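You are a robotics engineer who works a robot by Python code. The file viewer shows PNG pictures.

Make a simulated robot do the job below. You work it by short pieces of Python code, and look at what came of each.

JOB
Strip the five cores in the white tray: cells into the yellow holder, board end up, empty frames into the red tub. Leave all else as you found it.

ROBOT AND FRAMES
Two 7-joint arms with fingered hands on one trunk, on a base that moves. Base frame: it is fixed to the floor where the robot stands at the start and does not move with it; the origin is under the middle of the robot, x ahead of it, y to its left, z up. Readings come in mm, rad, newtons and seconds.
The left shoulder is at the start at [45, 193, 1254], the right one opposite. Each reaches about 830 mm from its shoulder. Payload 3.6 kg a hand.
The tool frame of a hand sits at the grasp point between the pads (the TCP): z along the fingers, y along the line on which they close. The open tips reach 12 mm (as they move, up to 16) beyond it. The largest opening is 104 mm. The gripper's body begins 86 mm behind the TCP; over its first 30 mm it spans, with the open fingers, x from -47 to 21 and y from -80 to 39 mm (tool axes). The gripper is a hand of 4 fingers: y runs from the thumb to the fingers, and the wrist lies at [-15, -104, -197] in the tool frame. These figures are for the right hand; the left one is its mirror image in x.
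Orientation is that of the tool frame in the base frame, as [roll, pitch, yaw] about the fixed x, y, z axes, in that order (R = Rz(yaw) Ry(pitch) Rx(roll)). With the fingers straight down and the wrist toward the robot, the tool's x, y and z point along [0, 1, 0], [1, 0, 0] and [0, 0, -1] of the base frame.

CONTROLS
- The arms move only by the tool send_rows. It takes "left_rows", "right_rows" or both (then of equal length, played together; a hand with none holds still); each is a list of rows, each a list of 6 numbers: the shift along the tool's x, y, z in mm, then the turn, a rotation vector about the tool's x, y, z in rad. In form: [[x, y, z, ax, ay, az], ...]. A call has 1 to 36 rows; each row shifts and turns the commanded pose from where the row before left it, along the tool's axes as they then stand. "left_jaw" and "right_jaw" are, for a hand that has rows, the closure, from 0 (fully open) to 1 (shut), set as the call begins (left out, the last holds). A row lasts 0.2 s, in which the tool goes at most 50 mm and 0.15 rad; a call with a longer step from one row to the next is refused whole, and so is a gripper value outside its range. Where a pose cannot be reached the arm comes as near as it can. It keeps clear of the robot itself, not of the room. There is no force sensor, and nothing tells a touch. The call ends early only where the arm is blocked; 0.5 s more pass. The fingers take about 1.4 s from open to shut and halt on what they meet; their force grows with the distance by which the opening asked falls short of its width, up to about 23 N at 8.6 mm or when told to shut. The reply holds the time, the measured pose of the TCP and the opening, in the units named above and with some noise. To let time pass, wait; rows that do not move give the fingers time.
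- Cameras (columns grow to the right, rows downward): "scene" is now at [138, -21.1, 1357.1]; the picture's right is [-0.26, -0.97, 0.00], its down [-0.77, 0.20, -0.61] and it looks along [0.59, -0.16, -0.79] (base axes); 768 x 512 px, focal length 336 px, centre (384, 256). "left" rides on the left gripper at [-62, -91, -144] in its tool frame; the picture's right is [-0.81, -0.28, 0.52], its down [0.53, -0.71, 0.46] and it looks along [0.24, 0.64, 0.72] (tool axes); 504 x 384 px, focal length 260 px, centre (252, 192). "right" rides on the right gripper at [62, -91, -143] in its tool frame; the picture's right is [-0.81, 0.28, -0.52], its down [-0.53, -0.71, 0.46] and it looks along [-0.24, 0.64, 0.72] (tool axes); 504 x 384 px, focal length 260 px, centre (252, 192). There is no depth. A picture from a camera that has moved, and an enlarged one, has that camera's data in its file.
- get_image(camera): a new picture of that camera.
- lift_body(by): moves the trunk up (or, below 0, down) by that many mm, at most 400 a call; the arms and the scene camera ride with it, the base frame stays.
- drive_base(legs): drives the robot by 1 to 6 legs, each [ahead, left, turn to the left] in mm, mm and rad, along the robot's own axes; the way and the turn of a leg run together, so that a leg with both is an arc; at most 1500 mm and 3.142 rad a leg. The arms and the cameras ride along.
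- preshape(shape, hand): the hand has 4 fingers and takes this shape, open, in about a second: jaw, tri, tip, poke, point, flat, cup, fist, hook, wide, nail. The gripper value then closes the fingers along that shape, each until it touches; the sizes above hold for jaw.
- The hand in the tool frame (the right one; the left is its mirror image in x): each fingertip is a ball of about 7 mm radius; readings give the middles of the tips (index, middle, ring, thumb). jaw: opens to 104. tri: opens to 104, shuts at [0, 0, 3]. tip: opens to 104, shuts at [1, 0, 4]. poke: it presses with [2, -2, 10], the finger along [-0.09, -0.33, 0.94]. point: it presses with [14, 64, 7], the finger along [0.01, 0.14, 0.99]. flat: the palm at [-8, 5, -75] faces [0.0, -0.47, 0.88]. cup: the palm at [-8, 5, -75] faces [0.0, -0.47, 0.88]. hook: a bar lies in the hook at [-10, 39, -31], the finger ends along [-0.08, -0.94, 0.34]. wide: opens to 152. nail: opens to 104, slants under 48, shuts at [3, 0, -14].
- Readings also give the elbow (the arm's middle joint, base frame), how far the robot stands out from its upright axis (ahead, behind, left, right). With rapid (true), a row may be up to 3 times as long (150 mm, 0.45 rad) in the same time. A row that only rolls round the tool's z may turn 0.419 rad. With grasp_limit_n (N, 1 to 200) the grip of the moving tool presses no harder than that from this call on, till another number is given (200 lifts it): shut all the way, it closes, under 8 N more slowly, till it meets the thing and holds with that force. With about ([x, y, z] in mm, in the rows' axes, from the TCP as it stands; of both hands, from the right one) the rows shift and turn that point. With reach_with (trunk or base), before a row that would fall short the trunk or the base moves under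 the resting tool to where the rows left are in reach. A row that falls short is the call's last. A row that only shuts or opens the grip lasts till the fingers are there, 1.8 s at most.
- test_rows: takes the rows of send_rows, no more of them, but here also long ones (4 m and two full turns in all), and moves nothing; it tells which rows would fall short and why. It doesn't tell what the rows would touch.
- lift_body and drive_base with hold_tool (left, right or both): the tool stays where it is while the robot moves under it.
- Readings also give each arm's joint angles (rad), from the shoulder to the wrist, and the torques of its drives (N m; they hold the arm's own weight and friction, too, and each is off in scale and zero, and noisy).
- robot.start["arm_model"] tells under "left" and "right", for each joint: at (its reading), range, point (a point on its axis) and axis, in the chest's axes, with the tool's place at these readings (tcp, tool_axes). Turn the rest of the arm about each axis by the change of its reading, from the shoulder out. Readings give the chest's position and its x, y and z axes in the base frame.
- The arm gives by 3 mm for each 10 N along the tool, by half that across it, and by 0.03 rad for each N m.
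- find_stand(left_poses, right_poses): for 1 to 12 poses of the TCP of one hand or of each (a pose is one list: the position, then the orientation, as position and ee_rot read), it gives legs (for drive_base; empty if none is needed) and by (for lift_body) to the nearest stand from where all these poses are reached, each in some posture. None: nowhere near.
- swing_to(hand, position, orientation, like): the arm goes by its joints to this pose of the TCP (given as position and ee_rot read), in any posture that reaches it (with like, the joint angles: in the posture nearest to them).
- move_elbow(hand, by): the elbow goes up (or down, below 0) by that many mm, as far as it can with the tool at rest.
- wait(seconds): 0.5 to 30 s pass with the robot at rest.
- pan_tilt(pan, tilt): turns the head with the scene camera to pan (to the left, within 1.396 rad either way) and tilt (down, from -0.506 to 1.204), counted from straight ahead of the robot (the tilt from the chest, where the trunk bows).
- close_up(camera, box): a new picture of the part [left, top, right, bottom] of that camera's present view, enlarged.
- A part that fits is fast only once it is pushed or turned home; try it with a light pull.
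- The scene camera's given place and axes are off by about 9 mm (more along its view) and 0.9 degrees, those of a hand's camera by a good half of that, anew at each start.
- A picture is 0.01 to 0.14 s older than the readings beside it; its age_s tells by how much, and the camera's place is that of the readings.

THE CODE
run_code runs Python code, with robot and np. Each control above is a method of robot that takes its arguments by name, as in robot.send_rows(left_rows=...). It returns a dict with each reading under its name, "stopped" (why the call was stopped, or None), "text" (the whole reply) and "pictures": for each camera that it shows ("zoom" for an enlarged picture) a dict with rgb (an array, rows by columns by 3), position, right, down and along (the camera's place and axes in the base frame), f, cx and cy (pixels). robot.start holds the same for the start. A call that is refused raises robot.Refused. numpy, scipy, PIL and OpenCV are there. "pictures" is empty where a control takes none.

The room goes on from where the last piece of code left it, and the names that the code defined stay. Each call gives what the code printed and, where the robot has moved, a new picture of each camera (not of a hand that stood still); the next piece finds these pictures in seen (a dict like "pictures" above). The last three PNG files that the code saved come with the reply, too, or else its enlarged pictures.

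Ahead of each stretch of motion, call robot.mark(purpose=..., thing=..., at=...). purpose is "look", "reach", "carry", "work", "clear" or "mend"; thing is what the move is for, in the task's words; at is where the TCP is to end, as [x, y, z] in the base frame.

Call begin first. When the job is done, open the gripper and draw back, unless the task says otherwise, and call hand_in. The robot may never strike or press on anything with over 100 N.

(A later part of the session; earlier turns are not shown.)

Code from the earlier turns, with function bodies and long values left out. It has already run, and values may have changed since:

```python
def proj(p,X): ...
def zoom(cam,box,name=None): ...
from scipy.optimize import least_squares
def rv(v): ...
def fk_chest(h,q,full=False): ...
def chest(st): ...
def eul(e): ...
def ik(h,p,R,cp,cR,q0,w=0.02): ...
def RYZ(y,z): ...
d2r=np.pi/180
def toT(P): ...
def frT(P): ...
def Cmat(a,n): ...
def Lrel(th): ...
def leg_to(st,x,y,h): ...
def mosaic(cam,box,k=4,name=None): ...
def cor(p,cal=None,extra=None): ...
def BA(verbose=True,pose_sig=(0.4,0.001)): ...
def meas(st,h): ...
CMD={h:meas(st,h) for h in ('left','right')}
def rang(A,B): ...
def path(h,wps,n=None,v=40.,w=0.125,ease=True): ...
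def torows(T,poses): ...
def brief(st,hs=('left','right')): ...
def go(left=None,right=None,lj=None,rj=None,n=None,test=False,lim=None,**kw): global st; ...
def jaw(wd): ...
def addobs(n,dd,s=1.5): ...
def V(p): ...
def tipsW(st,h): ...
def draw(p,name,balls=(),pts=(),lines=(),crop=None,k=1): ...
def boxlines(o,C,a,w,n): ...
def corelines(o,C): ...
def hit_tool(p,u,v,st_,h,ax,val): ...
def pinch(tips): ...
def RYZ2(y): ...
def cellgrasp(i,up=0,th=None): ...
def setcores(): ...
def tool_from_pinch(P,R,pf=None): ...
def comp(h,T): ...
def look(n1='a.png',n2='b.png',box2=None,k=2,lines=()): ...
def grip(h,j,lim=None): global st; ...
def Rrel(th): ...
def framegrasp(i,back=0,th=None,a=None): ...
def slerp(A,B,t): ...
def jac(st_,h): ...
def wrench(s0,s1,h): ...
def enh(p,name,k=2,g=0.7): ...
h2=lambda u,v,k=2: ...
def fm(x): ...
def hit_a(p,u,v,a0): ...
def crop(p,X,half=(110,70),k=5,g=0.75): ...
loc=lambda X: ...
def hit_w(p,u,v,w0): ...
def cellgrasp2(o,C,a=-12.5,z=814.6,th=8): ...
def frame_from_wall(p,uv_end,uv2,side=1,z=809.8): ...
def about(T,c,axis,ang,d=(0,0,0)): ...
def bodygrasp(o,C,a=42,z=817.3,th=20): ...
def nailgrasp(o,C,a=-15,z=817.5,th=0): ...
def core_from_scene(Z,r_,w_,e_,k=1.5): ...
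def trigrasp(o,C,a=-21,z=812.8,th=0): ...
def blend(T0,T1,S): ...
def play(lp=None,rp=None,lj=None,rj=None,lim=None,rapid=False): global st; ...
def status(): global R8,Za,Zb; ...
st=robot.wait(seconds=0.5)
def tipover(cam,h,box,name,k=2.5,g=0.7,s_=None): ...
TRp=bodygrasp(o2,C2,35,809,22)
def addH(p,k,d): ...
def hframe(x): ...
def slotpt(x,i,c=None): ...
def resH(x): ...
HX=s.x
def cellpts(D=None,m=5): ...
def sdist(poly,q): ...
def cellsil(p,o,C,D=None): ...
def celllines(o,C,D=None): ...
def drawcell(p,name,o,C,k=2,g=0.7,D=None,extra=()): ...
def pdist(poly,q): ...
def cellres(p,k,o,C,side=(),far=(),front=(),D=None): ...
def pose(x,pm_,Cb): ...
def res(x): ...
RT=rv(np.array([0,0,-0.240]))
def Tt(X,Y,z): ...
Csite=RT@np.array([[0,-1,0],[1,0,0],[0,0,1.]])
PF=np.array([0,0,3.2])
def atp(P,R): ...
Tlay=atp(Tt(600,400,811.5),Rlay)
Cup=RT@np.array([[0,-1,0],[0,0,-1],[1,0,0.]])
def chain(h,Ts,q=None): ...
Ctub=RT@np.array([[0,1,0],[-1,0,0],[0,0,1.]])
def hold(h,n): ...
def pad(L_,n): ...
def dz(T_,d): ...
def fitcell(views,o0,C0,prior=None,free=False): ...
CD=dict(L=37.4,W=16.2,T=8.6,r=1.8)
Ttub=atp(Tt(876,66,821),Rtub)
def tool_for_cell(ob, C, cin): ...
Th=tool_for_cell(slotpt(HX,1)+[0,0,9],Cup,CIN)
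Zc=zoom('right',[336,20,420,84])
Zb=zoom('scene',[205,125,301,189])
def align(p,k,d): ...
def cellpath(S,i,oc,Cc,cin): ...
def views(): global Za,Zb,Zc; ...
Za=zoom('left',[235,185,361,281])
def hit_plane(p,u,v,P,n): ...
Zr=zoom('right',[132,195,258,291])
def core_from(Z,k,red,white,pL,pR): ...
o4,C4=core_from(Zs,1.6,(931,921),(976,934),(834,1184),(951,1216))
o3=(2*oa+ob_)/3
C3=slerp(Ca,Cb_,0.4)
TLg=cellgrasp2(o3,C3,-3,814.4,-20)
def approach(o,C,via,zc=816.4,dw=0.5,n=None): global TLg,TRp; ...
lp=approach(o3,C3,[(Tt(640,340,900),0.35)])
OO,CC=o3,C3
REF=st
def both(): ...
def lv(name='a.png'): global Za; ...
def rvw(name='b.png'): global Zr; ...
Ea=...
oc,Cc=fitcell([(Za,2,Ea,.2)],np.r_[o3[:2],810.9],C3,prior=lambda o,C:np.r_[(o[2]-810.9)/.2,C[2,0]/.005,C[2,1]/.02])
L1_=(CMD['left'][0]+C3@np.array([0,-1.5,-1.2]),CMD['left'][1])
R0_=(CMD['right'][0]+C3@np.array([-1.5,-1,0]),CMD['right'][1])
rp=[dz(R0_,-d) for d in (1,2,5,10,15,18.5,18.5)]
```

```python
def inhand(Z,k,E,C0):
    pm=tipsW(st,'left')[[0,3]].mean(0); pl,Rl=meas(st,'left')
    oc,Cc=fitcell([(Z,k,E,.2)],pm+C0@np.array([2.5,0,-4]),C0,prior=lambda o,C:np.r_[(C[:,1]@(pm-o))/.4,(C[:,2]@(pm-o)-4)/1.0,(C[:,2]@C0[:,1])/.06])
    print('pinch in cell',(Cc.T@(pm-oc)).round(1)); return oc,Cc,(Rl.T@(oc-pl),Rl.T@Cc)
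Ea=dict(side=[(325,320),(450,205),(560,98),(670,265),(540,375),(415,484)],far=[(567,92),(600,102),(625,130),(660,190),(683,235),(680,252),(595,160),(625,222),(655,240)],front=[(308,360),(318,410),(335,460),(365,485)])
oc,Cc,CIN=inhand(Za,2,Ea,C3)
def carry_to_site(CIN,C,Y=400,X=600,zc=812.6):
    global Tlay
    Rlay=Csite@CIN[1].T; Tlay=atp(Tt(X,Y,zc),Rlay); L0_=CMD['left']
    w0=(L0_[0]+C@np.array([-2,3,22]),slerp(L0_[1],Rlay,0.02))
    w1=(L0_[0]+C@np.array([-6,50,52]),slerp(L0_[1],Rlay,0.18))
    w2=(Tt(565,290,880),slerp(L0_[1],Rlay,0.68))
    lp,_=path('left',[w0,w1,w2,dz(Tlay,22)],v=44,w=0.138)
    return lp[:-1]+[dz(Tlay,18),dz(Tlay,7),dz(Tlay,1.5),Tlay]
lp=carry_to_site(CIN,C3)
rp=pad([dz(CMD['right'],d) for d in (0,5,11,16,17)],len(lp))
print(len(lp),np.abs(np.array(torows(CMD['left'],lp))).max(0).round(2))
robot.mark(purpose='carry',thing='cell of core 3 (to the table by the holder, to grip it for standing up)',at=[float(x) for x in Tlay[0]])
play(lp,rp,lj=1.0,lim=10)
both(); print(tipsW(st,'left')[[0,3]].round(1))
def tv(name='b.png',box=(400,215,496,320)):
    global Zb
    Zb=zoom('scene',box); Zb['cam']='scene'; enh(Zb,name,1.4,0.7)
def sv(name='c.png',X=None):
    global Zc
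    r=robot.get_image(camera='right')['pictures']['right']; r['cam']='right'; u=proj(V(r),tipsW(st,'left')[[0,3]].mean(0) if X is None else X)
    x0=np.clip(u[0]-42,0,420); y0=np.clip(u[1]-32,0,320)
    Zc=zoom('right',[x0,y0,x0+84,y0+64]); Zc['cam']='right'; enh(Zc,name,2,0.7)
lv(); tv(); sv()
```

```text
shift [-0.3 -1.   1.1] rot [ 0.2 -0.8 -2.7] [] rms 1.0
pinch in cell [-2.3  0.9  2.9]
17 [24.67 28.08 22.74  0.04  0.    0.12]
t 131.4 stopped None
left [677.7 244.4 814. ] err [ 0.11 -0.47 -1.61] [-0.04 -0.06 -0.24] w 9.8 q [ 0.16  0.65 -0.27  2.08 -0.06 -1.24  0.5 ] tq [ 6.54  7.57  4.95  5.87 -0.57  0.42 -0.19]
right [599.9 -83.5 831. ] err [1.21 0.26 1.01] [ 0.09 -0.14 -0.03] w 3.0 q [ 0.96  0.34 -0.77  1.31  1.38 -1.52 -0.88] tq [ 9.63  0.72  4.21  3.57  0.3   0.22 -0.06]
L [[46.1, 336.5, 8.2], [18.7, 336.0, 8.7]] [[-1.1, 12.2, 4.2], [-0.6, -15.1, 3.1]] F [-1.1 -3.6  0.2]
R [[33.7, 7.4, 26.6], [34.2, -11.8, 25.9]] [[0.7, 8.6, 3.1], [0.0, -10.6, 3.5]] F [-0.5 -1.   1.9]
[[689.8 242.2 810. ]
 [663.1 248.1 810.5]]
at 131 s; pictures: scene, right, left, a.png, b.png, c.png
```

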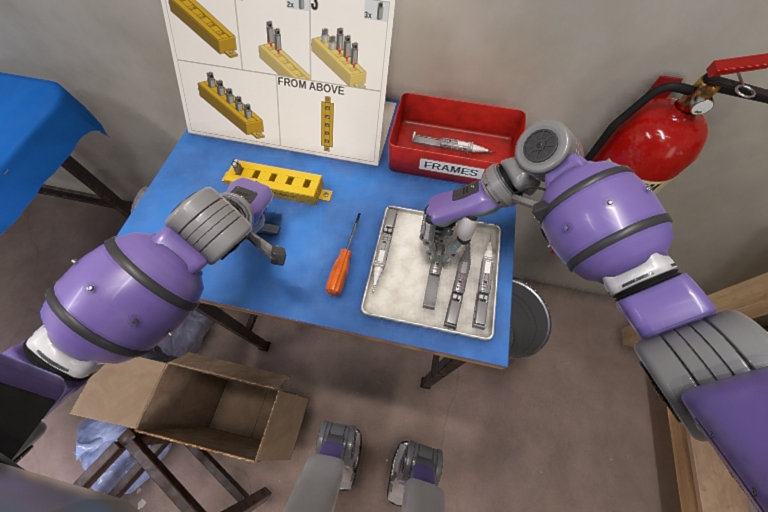

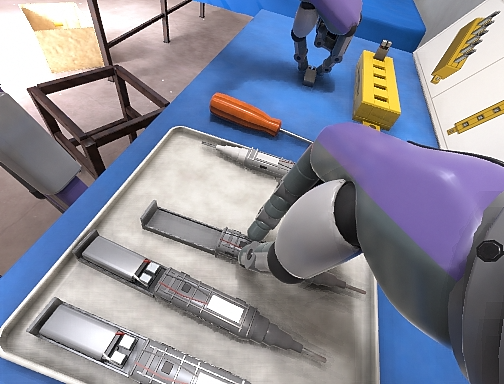

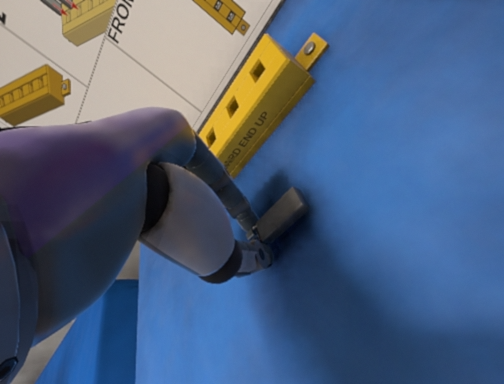

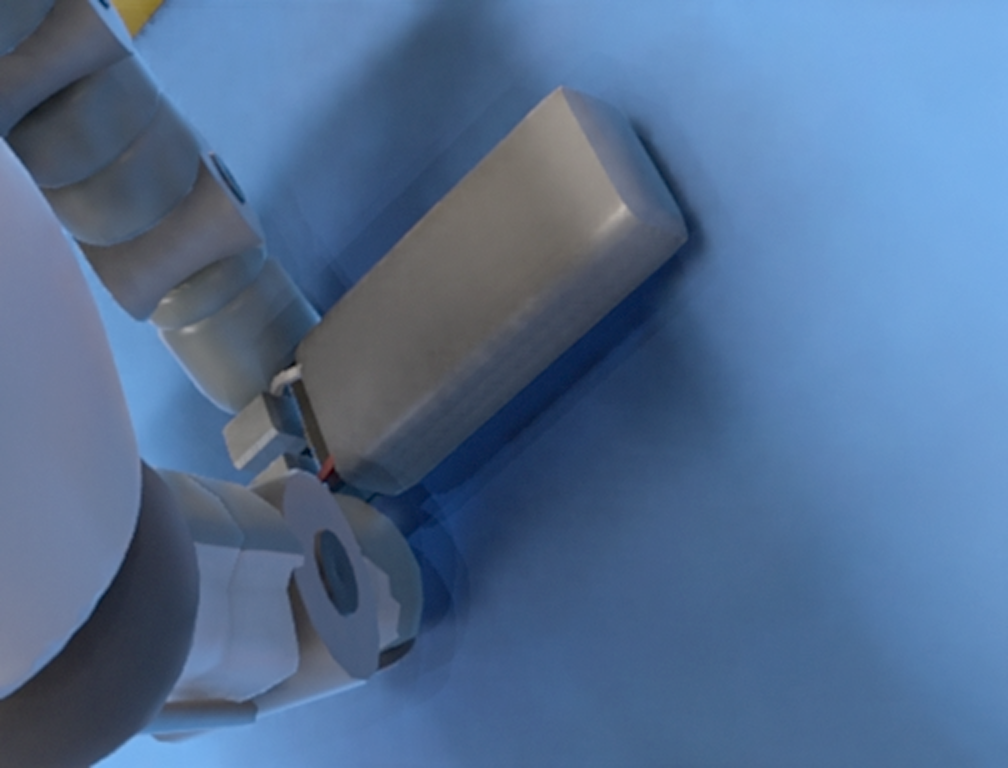

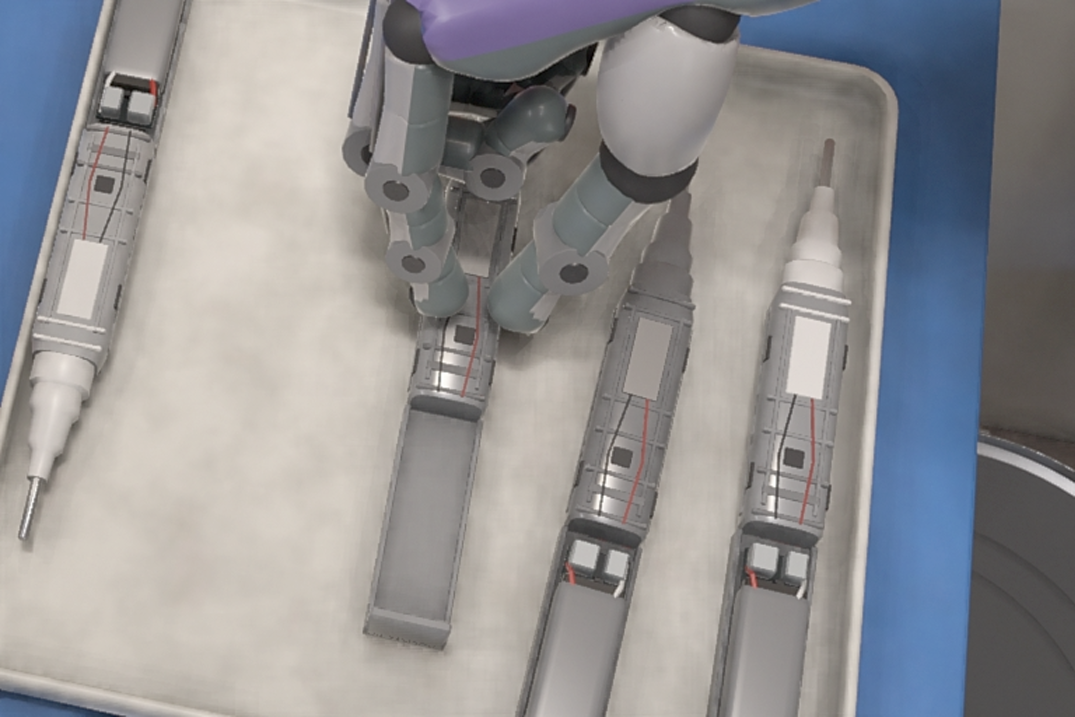

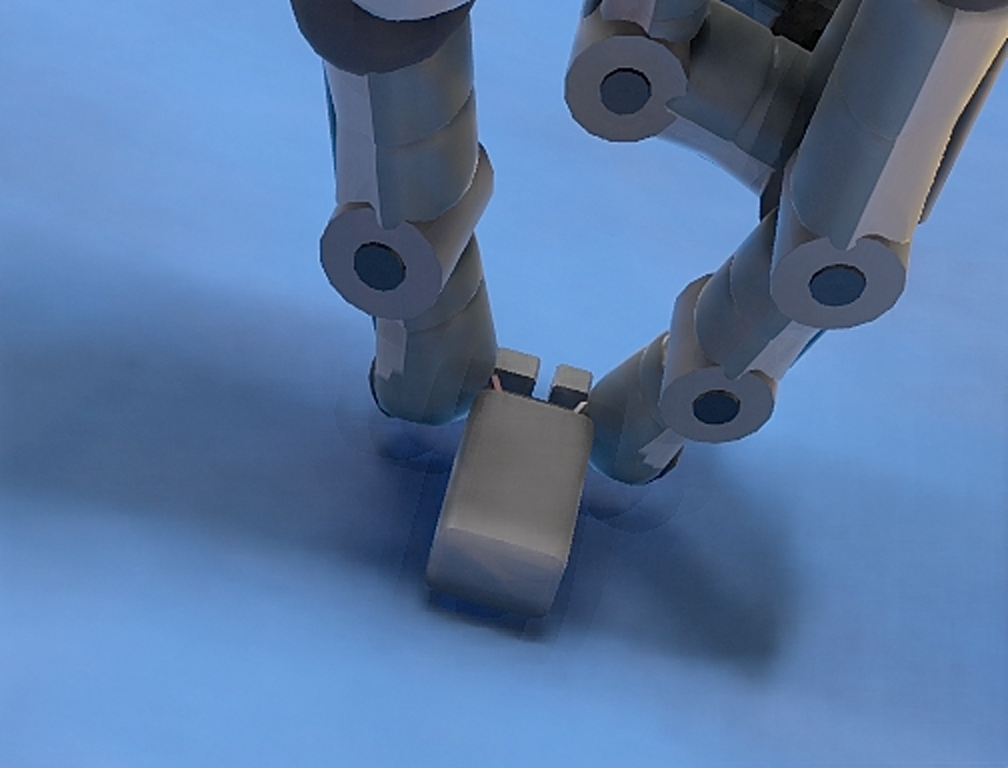

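```python
Ea=dict(side=[(322,320),(440,203),(552,93),(672,257),(540,372),(410,488)],far=[(562,87),(595,100),(630,125),(660,180),(685,225),(686,240),(590,145),(622,208),(655,228)],front=[(297,355),(310,410),(330,458),(360,485)])
Ec=dict(side=[(472,402),(450,475),(430,560),(590,440),(575,520),(555,600)],far=[(428,585),(437,555),(450,528),(505,542),(562,562),(555,595),(545,615),(485,603)],front=[(485,390),(535,402),(588,418)])
pm=tipsW(st,'left')[[0,3]].mean(0)
oc,Cc=fitcell([(Za,2,Ea,.2),(Zc,2,Ec,.25)],pm+Csite@np.array([2.5,0,-3]),Csite,free=True)
print(toT(oc),Cc.T@(pm-oc))
```

```text
shift [-0.3 -1.5  0.5] rot [ 2.1 -0.4  1.7] [37.7  18.46  6.95] rms 4.67
[599.87 401.71 807.78] [-2.17  1.61  2.42]
at 131 s; pictures: none, as the robot has not moved
```

```python
def fitcell2(views,o0,C0,prior=None,free=False,D0=None):
    nv=len(views); D0=D0 or CD
    def res(x):
        C=C0@rv(x[3:6]); o=o0+C0@x[:3]; D=dict(D0); r_=[]
        if free: D.update(L=D0['L']+x[6],W=D0['W']+x[7],T=D0['T']+x[8])
        for j,(p,k,E,sg,so) in enumerate(views):
            q=dict(p); f_=p['f']/np.linalg.norm(o0-np.array(p['position'])); d=x[9+2*j:11+2*j]
            q['cx']=p['cx']+d[0]*f_; q['cy']=p['cy']+d[1]*f_
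            r_+=[cellres(q,k,o,C,D=D,**E)/sg,d/so]
        r_+=[x[:3]/10,x[3:6]/.3,x[6:9]/1.]
        if prior: r_.append(prior(o,C))
        return np.concatenate(r_)
    s=least_squares(res,np.zeros(9+2*nv)); x=s.x
    D=dict(D0); D.update(L=D0['L']+x[6],W=D0['W']+x[7],T=D0['T']+x[8])
    print('shift',x[:3].round(1),'rot',(x[3:6]/d2r).round(1),'dims',[round(D[k_],1) for k_ in 'LWT'],'offs',x[9:].round(1),'rms',np.sqrt((s.fun**2).mean()).round(2))
    return o0+C0@x[:3],C0@rv(x[3:6]),D
oc,Cc,D=fitcell2([(Za,2,Ea,.2,.4),(Zc,2,Ec,.25,2.5)],pm+Csite@np.array([2.5,0,-3]),Csite,free=True,prior=lambda o,C:np.array([(C[:,1]@(pm-o))/.7]))
print(toT(oc),Cc.T@(pm-oc))
```

```text
shift [-1.5  0.3  1.5] rot [ 0.8 -2.3  2.8] dims [np.float64(36.5), np.float64(16.0), np.float64(8.7)] offs [ 0.  -0.   3.2  0.7] rms 0.75
[598.12 400.51 808.7 ] [-0.97 -0.22  1.59]
at 131 s; pictures: none, as the robot has not moved
```

```python
def right_to_frame(o,C,a=39):
    Tg=comp('right',bodygrasp(o,C,a,815.2,11))
    return blend(CMD['right'],Tg,[(0.1,-0.05),(0.45,0),(0.8,0.35),(1,0.8),(1,1)])
L0_=CMD['left']
rp=right_to_frame(o3+C3[:,1]*(-1.5),C3)
robot.mark(purpose='reach',thing='empty frame of core 3 (right); cell set down (left)',at=[float(x) for x in rp[-1][0]])
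play(pad([dz(L0_,-1.5),dz(L0_,-2.6)],len(rp)),rp,rj=jaw(30))
both(); print(tipsW(st,'left')[[0,3]].round(1))
pm=tipsW(st,'left')[[0,3]].mean(0)
def regrip(Pn,Cs,th=30):
    Rre=Cs@Lrel(th); L0_=CMD['left']; P0=L0_[0]+L0_[1]@PF
    pl,Rl=meas(st,'left'); off=P0-(pl+Rl@PF); ang=rang(L0_[1],Rre); n=int(np.ceil(ang/0.135))+1
    sp=np.ones(n); sp[0]=0.6; sp[-1]=0.45; S_=np.cumsum(sp)/sp.sum()
    return [dz(L0_,0.5)]+[atp(P0+(Pn+off*[1,1,0]-P0)*s_+[0,0,2.5*np.sin(np.pi*s_)**.5 if s_<1-1e-9 else 0],slerp(L0_[1],Rre,s_)) for s_ in S_]
Cs=Csite@rv(np.array([0,0,2.3*d2r]))
Pn=pm+Cs@np.array([-1.2,0,0]); Pn[2]=809.6
lp=regrip(Pn,Cs); print(len(lp),np.abs(np.array(torows(CMD['left'],lp))).max(0).round(2))
robot.mark(purpose='reach',thing='cell of core 3 (grip for standing it up); empty frame (right)',at=[float(x) for x in lp[-1][0]])
play(lp,hold('right',len(lp)),lj=jaw(23),rj=1.0,lim=14)
both(); print(tipsW(st,'left')[[0,3]].round(1),Pn)
lv(); tv(); sv()
```

```text
t 132.9 stopped None
left [678.7 244.6 812.5] err [ 1.11 -0.27 -0.51] [-0.02  0.05 -0.2 ] w 9.6 q [ 0.16  0.65 -0.27  2.07 -0.06 -1.24  0.49] tq [ 4.71  7.39  4.65  4.82 -0.42  0.38 -0.12]
right [602.9 -84.9 817. ] err [ 0.26  0.17 -0.63] [-0.25 -0.17  0.  ] w 29.6 q [ 0.89  0.41 -0.8   1.47  1.28 -1.37 -0.9 ] tq [10.28  1.48  5.92  4.13  0.68  0.17 -0.01]
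L [[47.0, 336.9, 6.6], [20.4, 337.8, 7.7]] [[-1.1, 12.2, 4.2], [0.9, -14.3, 3.2]] F [-2.5 -3.7  4.1]
R [[37.7, 20.9, 11.1], [38.7, -25.1, 12.1]] [[0.3, 22.7, 4.1], [-0.5, -23.3, 3.2]] F [-0.5  0.5 -2.5]
[[690.8 242.4 808.4]
 [665.2 249.5 809.5]]
9 [0.63 0.14 1.06 0.   0.12 0.  ]
t 136.0 stopped None
left [678.4 246.2 812.4] err [ 1.44 -0.4   0.03] [ 0.22 -0.23 -0.3 ] w 23.8 q [ 0.01  0.9  -0.03  1.75  1.32 -0.62  0.1 ] tq [ 3.92 11.97  5.87  4.17  0.16  0.38 -0.2 ]
right [602.9 -85.  816.9] err [ 0.26  0.07 -0.73] [-0.27 -0.05 -0.1 ] w 13.1 q [ 0.89  0.41 -0.8   1.47  1.28 -1.37 -0.9 ] tq [10.09  0.54  5.68  4.21  0.66  0.26  0.02]
L [[52.8, 336.5, 7.4], [14.9, 336.0, 7.6]] [[0.0, 18.7, 3.8], [0.5, -19.2, 3.1]] F [ 10.9 -15.  -13.6]
R [[38.2, 12.9, 10.3], [37.6, -16.0, 12.5]] [[-0.3, 14.8, 4.7], [0.6, -14.1, 2.9]] F [-0.7 -0.5 -1.7]
[[696.3 240.5 809.2]
 [659.4 249.  809.4]] [677.76 244.76 809.6 ]
at 136 s; pictures: scene, right, left, a.png, b.png, c.png
```

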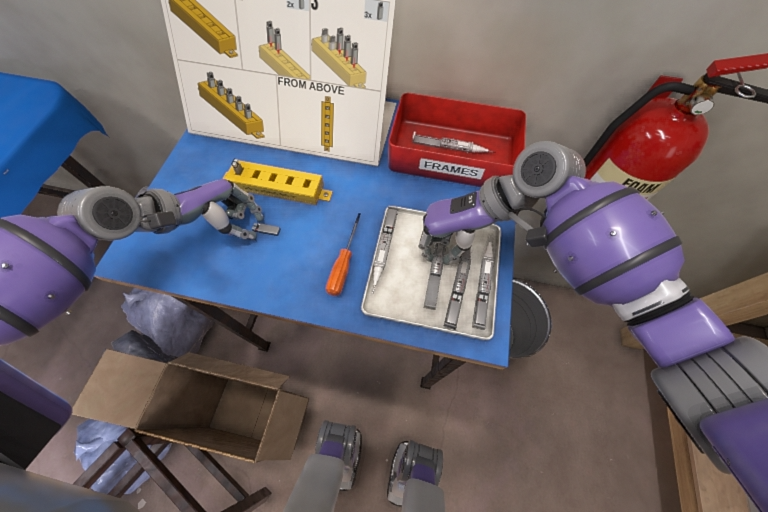

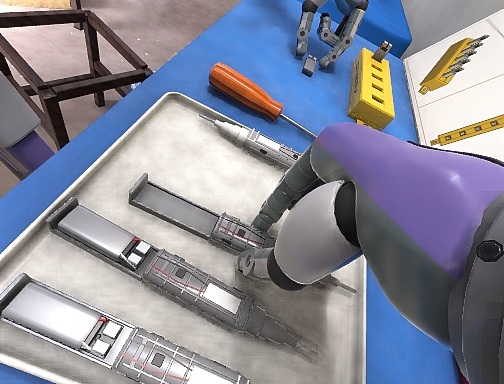

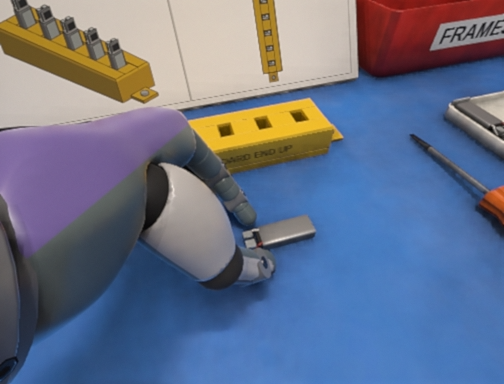

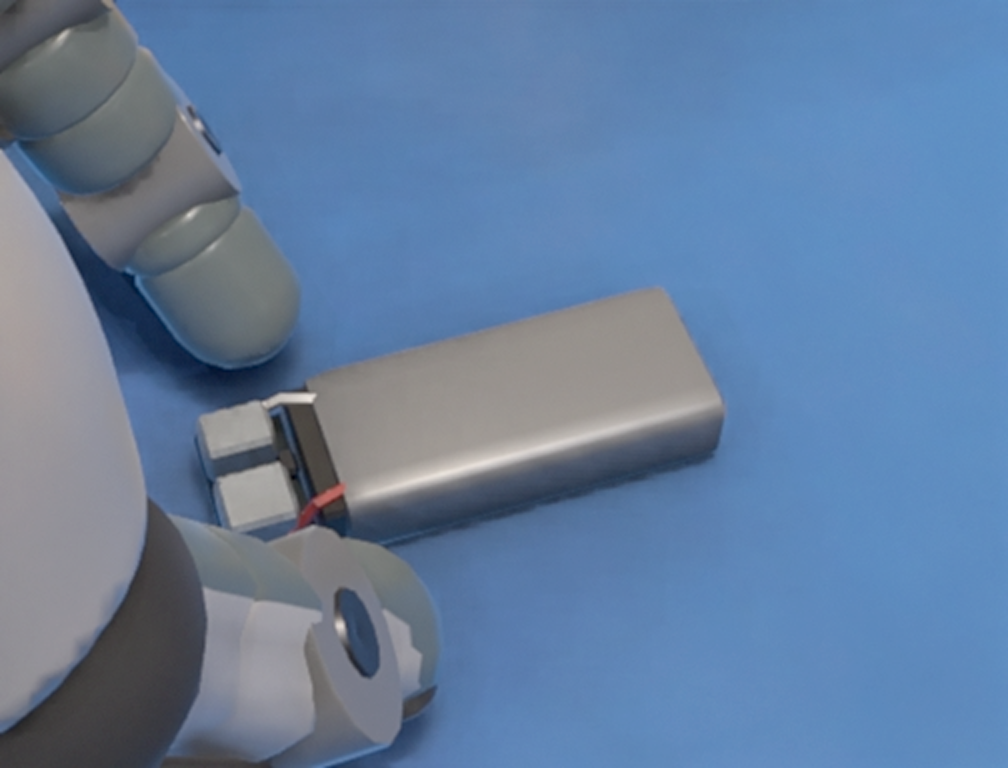

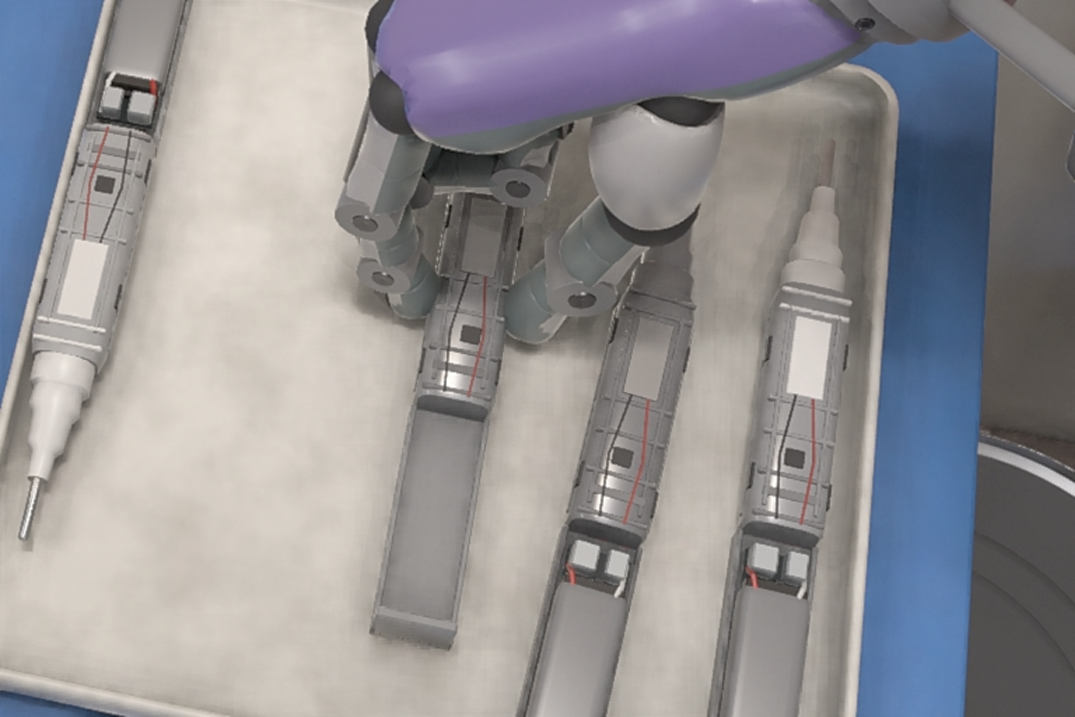

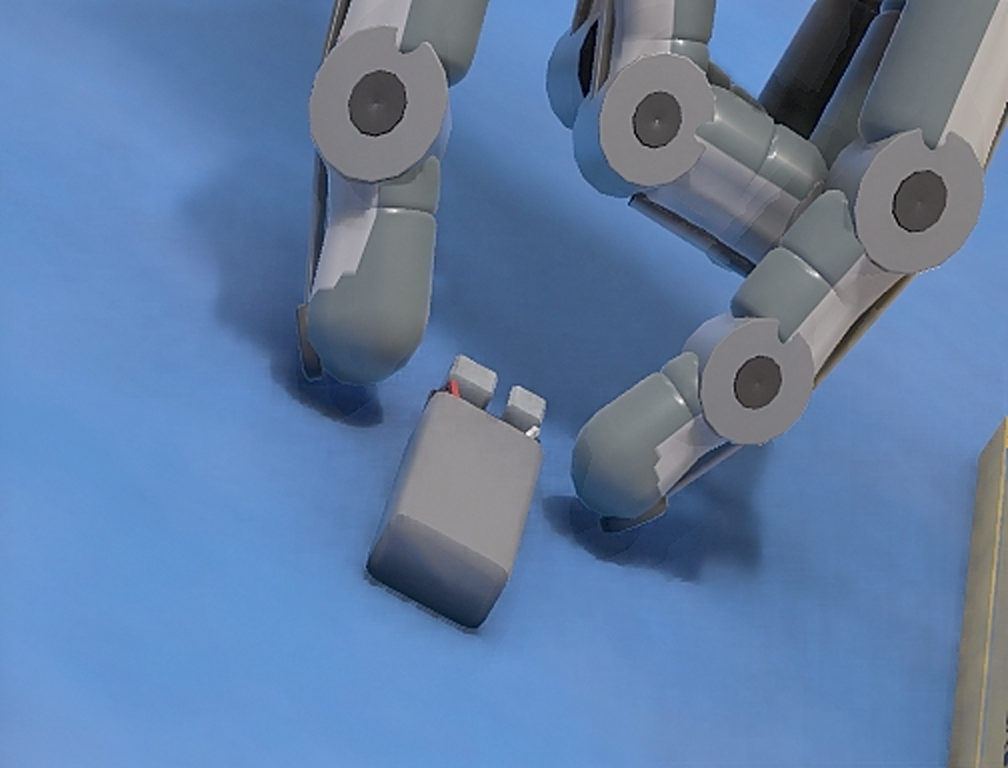

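```python
Tb=mosaic('scene',[380,85,535,185],6)
Ls=[]
for X in (795,937):
    Ls.append((Tt(X,-53,874),Tt(X,194,874)))
for X in (840,860,880,900): Ls.append((Tt(X,-30,815),Tt(X,-15,815))); Ls.append((Tt(X,160,815),Tt(X,175,815)))
draw(Tb,'a.png',lines=Ls,k=1.4)
```

```text
at 136 s; pictures: a.png
```

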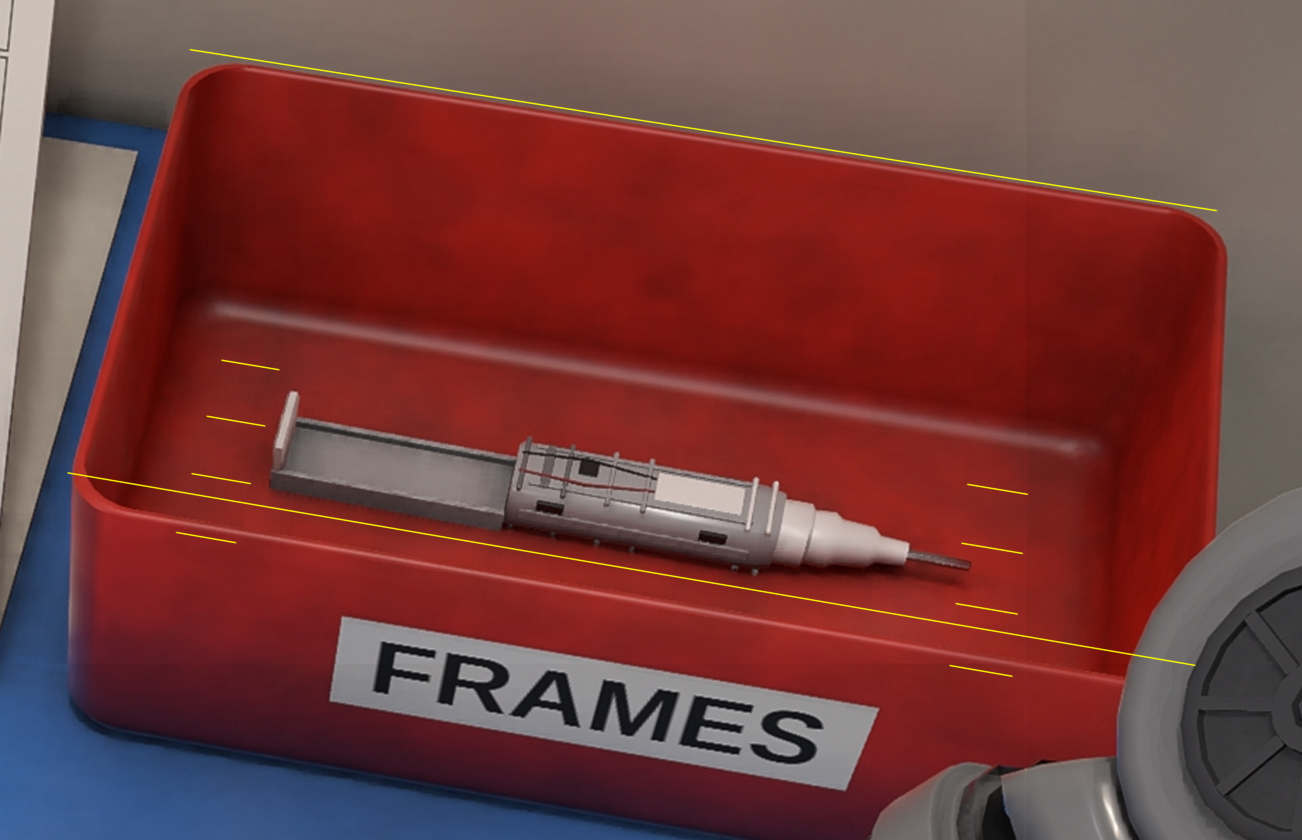

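```python
def to_tub(X,z,roll=4,Y=68):
    global Ttub
    Rtub=rv(-RT[:,1]*roll*d2r)@Ctub@Rrel(11); Ttub=atp(Tt(X,Y,z),Rtub); R0_=CMD['right']
    w0=(R0_[0]+[0,0,38],slerp(R0_[1],Rtub,0.02)); p0=toT(R0_[0])
    w1=(Tt(p0[0]+55,(p0[1]*2+Y)/3,905),slerp(R0_[1],Rtub,0.32)); w2=(Tt(785,Y,918),slerp(R0_[1],Rtub,0.78)); w3=(Tt(X-5,Y,897),Rtub)
    rp,rows=path('right',[w0,w1,w2,w3,Ttub],v=45,w=0.138); print(len(rp),robot.test_rows(right_rows=rows)['text'][:40]); return rp
rp=to_tub(850,831)
robot.mark(purpose='carry',thing='empty frame of core 3 (to the red tub)',at=[float(x) for x in Ttub[0]])
play(hold('left',len(rp)),rp,lj=1.0,lim=11)
print(st['left_fingertips'],tipsW(st,'left')[[0,3]].round(1))
lv()
```

```text
15 every row is in reach
right fingertips a
t 139.4 stopped None
left [678.2 246.3 811.9] err [ 1.24 -0.3  -0.47] [ 0.33 -0.25 -0.3 ] w 11.8 q [ 0.01  0.9  -0.03  1.75  1.32 -0.62  0.1 ] tq [ 4.83 12.25  5.98  3.18  0.27  0.51 -0.25]
right [ 842.9 -135.9  834.4] err [1.46 0.64 0.27] [0.1  0.06 0.34] w 15.2 q [ 1.07  0.07 -0.65  0.99  0.26 -0.88  0.61] tq [12.47 -1.63  3.32  5.05 -0.03  0.82  0.04]
[[-1.1, 10.6, 4.4], [7.7, -3.3, -58.9], [25.1, -3.8, -66.1], [-1.2, -15.2, 3.0]] [[688.  241.1 808.7]
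 [662.8 246.9 809.8]]
at 139 s; pictures: scene, right, left, a.png
```

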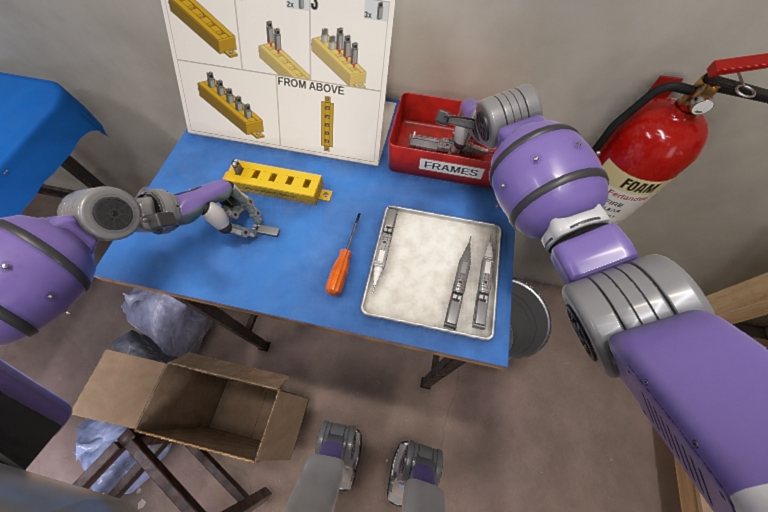

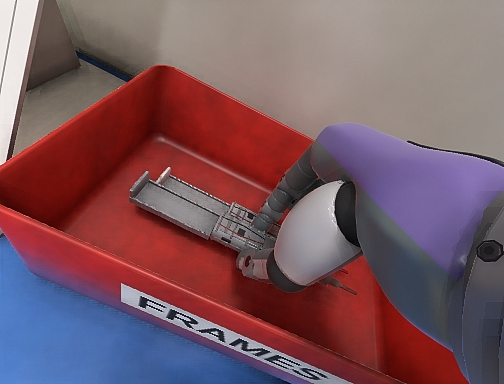

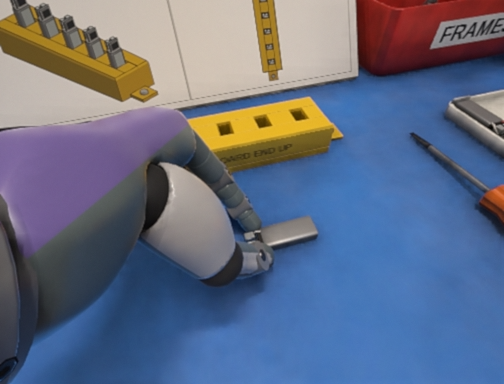

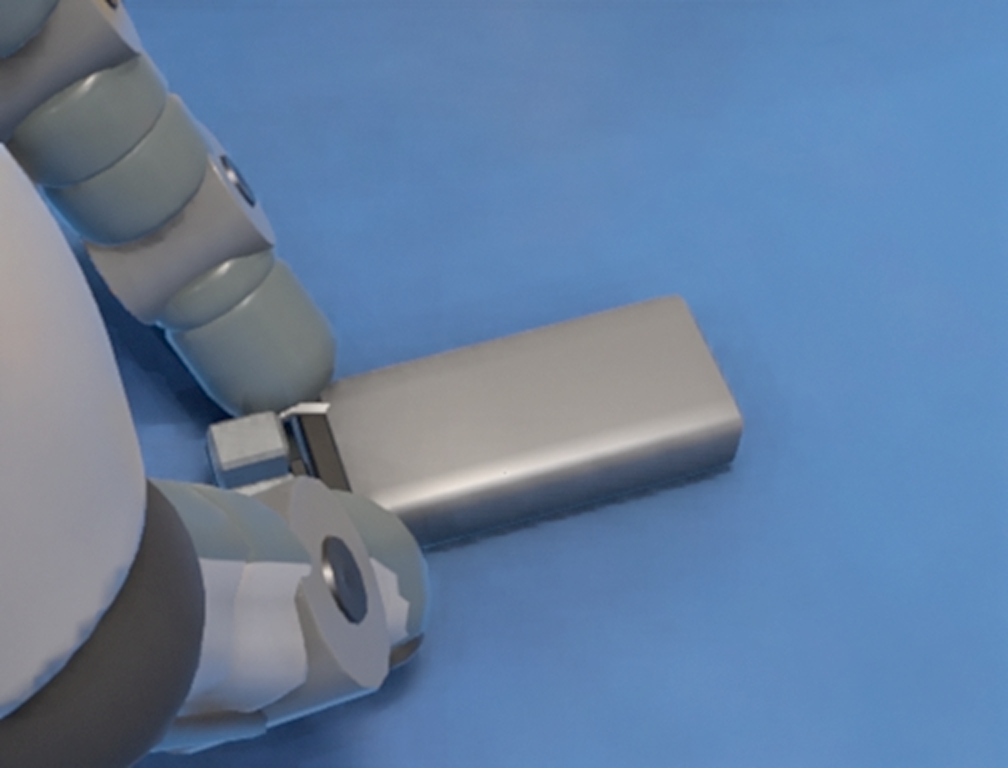

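```python
def lying(Z,k,E,C0):
    pm=tipsW(st,'left')[[0,3]].mean(0); pl,Rl=meas(st,'left'); o0=pm+C0@np.array([2.5,0,0]); o0[2]=804.0
    oc,Cc=fitcell([(Z,k,E,.2)],o0,C0,prior=lambda o,C:np.r_[(o[2]-804.0)/.3,C[2,0]/.005,C[2,1]/.01])
    print('pinch in cell',(Cc.T@(pm-oc)).round(1)); return oc,Cc,(Rl.T@(oc-pl),Rl.T@Cc)
Ea=dict(side=[(340,382),(500,338),(665,295),(720,467),(580,505),(440,543)],far=[(682,298),(710,355),(740,415),(741,440),(733,460)],front=[(322,395),(338,445),(352,490)])
oc,Cc,CIN=lying(Za,2,Ea,Csite)
def to_slot(i,CIN,n=None):
    global Th
    Th=tool_for_cell(slotpt(HX,i)+[0,0,8],Cup,CIN); L0_=CMD['left']; p0=toT(L0_[0]); p1=toT(Th[0])
    w1=(L0_[0]+[0,0,36],slerp(L0_[1],Th[1],0.15))
    w2=(Tt(p0[0]*.64+p1[0]*.36,p0[1]*.6+p1[1]*.4,888),slerp(L0_[1],Th[1],0.56))
    w3=(Th[0]+Tt(-12,-3,12),slerp(L0_[1],Th[1],0.92))
    return path('left',[w1,w2,w3,Th],n=n,v=40,w=0.135)[0]
def from_tub(TRh):
    R0_=CMD['right']; p1=toT(TRh[0])
    wr=[(Tt(toT(R0_[0])[0]-4,toT(R0_[0])[1],902),R0_[1]),(Tt(760,(68+p1[1])/2,922),slerp(R0_[1],TRh[1],0.35)),(TRh[0]+Tt(25,0,30),slerp(R0_[1],TRh[1],0.9)),TRh]
    return hold('right',2)+path('right',wr,v=45,w=0.135)[0]
rp=from_tub(bodygrasp(o4,C4,35,848,22))
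lp=to_slot(2,CIN); n=max(len(lp),len(rp)); lp=to_slot(2,CIN,n-2); lp=pad(lp,n); rp=pad(rp,n)
print(n,robot.test_rows(left_rows=torows(CMD['left'],lp),right_rows=torows(CMD['right'],rp))['text'][:60])
robot.mark(purpose='carry',thing='cell of core 3 (to the yellow holder); right hand lets the frame go',at=[float(x) for x in Th[0]])
play(lp,rp,rj=jaw(30))
REF=st; print(st['left_fingertips'])
SL=2
def views():
    global Za,Zb,Zc
    Za=zoom('left',[245,185,343,259]); Za['cam']='left'; enh(Za,'a.png',2.2,0.6)
    r=robot.get_image(camera='right')['pictures']['right']; r['cam']='right'; u=proj(V(r),slotpt(HX,SL)+[0,0,15])
    x0=np.clip(u[0]-42,0,420); y0=np.clip(u[1]-32,0,320)
    Zc=zoom('right',[x0,y0,x0+84,y0+64]); Zc['cam']='right'; enh(Zc,'b.png',2.2,0.7)
    r=robot.get_image(camera='scene')['pictures']['scene']; r['cam']='scene'; u=proj(V(r),slotpt(HX,SL)+[0,0,20])
    Zb=zoom('scene',[u[0]-48,u[1]-32,u[0]+48,u[1]+32]); Zb['cam']='scene'; enh(Zb,'c.png',1.3,0.7)
views()
```

```text
shift [ 1.2 -0.2 -0. ] rot [-0.2 -0.   0.9] [] rms 0.54
pinch in cell [-3.7  0.2  5.3]
17 every row is in reach
left fingertips at the last pose, as n
t 143.9 stopped None
left [780.7 242.8 883.4] err [ 0.16 -0.54  0.25] [-0.14 -0.01 -0.37] w 0.3 q [ 0.73  0.59 -0.82  1.72 -0.49 -1.61  0.36] tq [11.74  5.17  5.67  4.62 -0.9   0.02 -0.15]
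right [ 567.9 -119.9  851. ] err [ 1.63 -0.1  -0.25] [-0.37 -0.17 -0.04] w 29.3 q [ 0.87  0.52 -0.7   1.55  1.43 -1.5  -0.75] tq [9.74 2.95 5.96 4.   0.71 0.19 0.01]
[[-1.3, 1.7, 4.7], [8.7, -3.8, -47.6], [24.9, -6.9, -56.0], [5.0, -6.2, 2.7]]
at 145 s; pictures: scene, right, left, a.png, b.png, c.png
```

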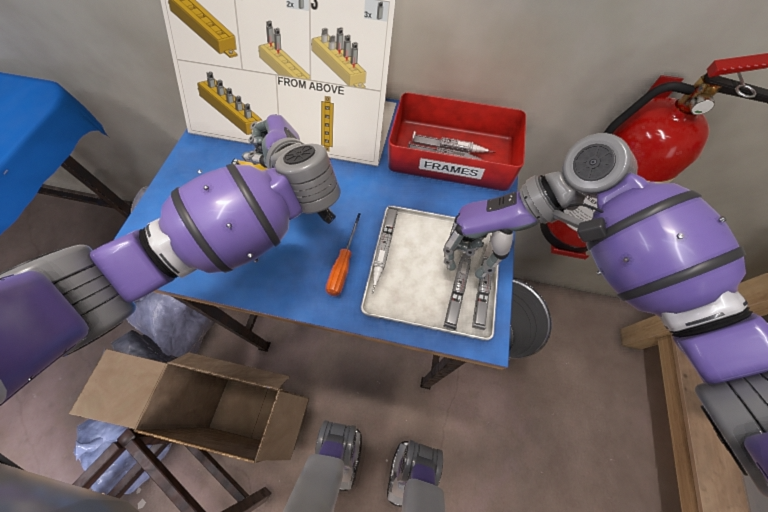

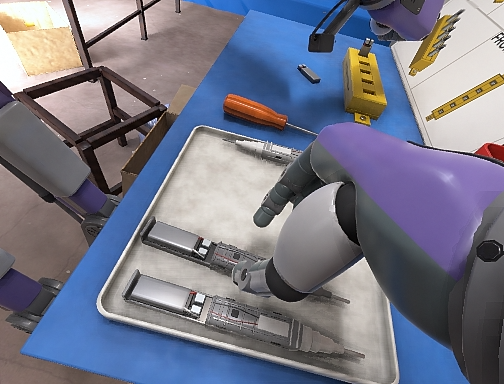

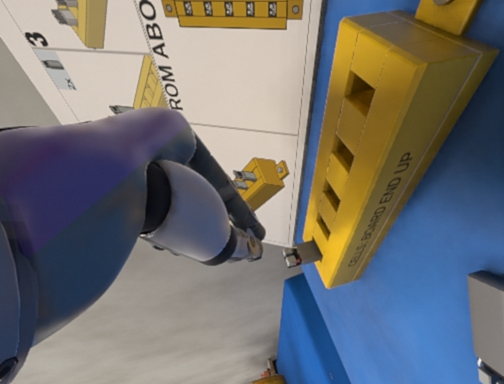

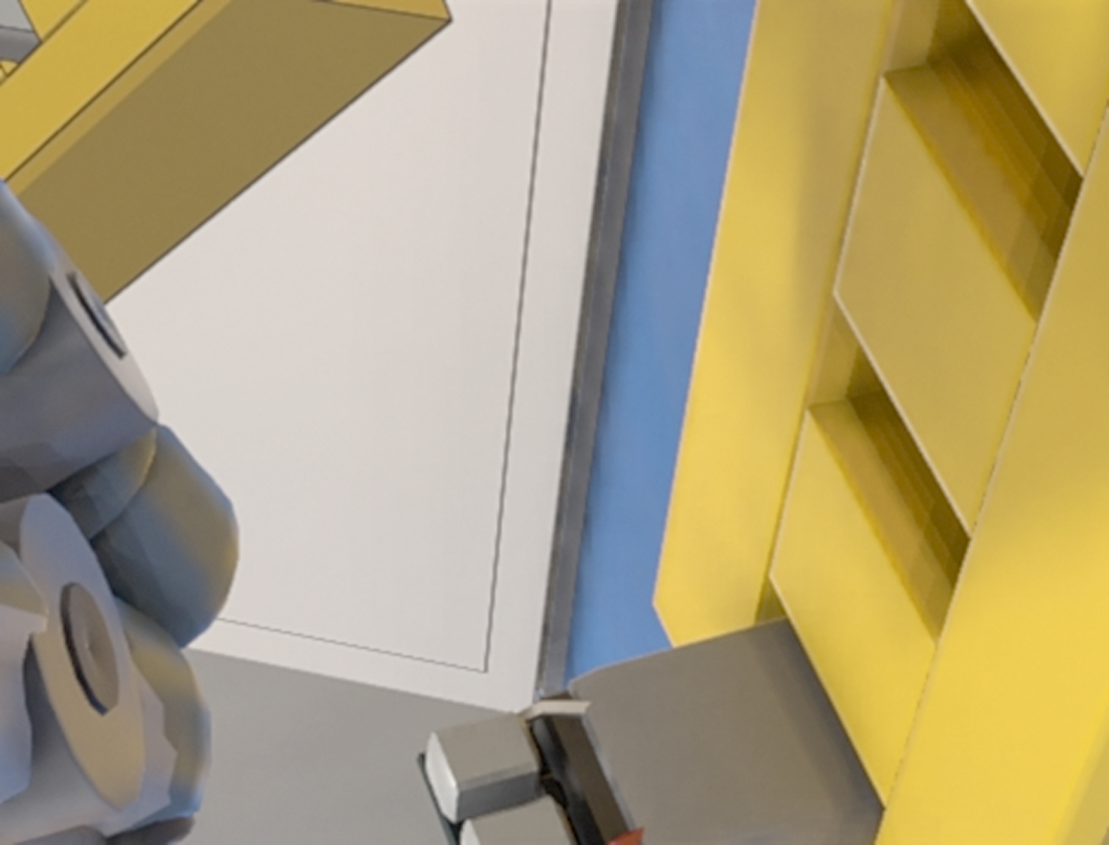

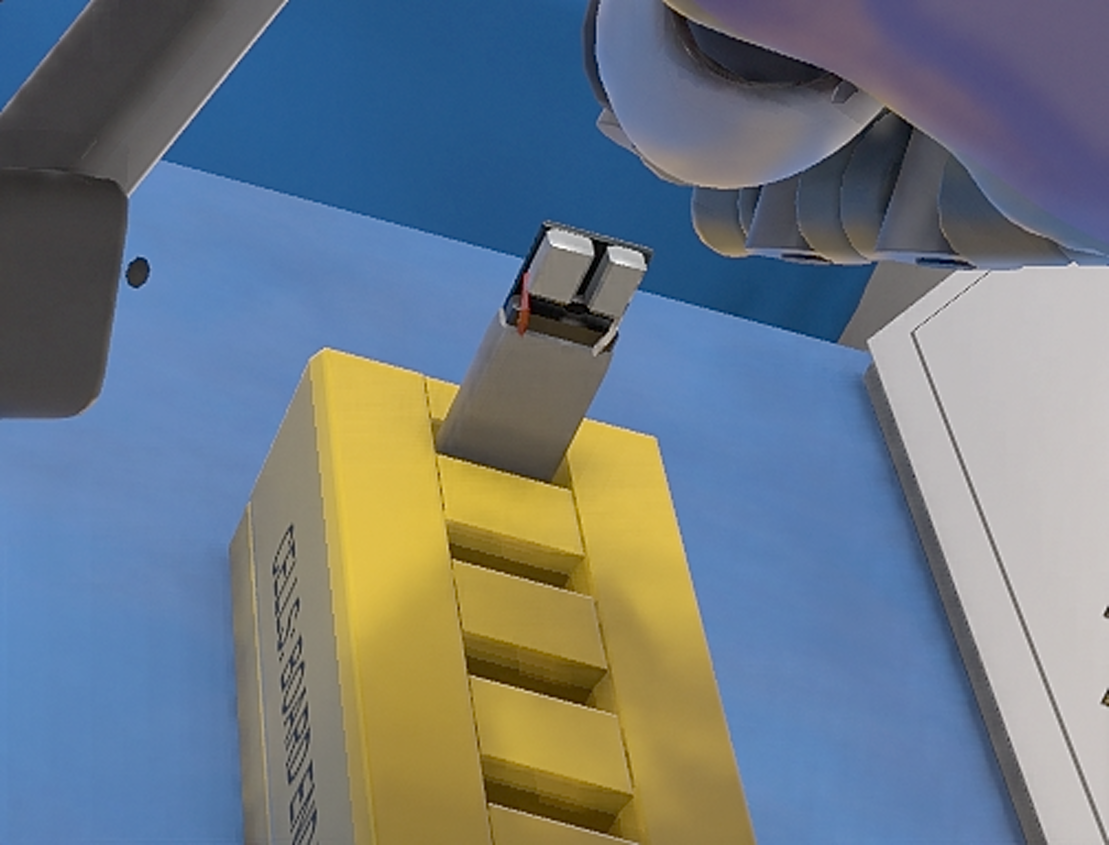

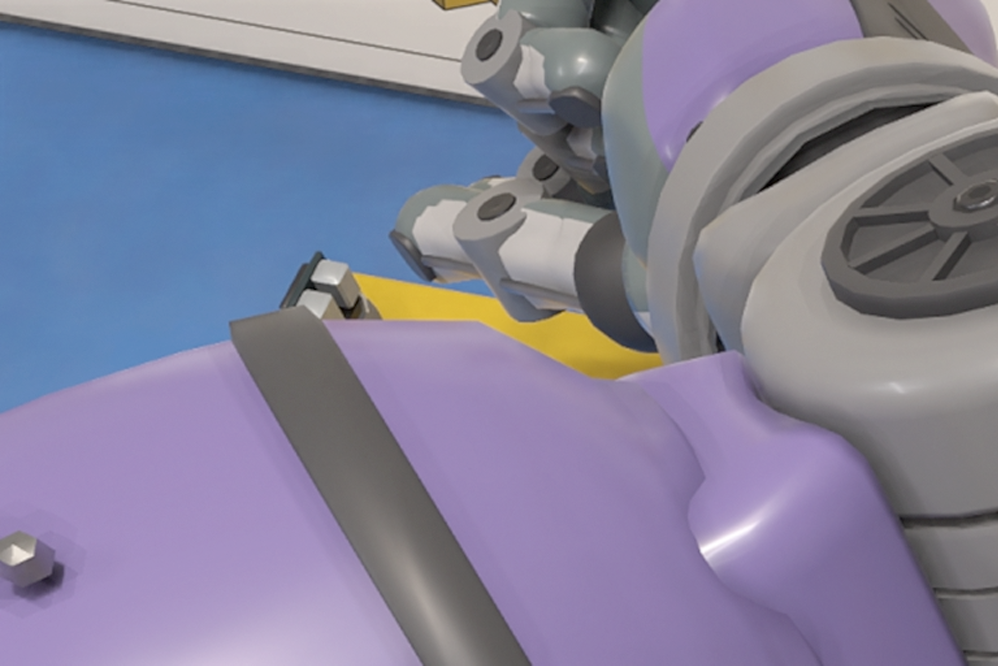

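```python
Zc=zoom('right',[268,42,352,106]); Zc['cam']='right'; enh(Zc,'b.png',2.2,0.7)
Za=zoom('left',[378,264,504,384]); Za['cam']='left'; enh(Za,'a.png',2,0.7)
Tb=mosaic('scene',[380,85,535,195],6); enh(Tb,'c.png',1.2,1)
```

```text
at 149 s; pictures: b.png, a.png, c.png
```

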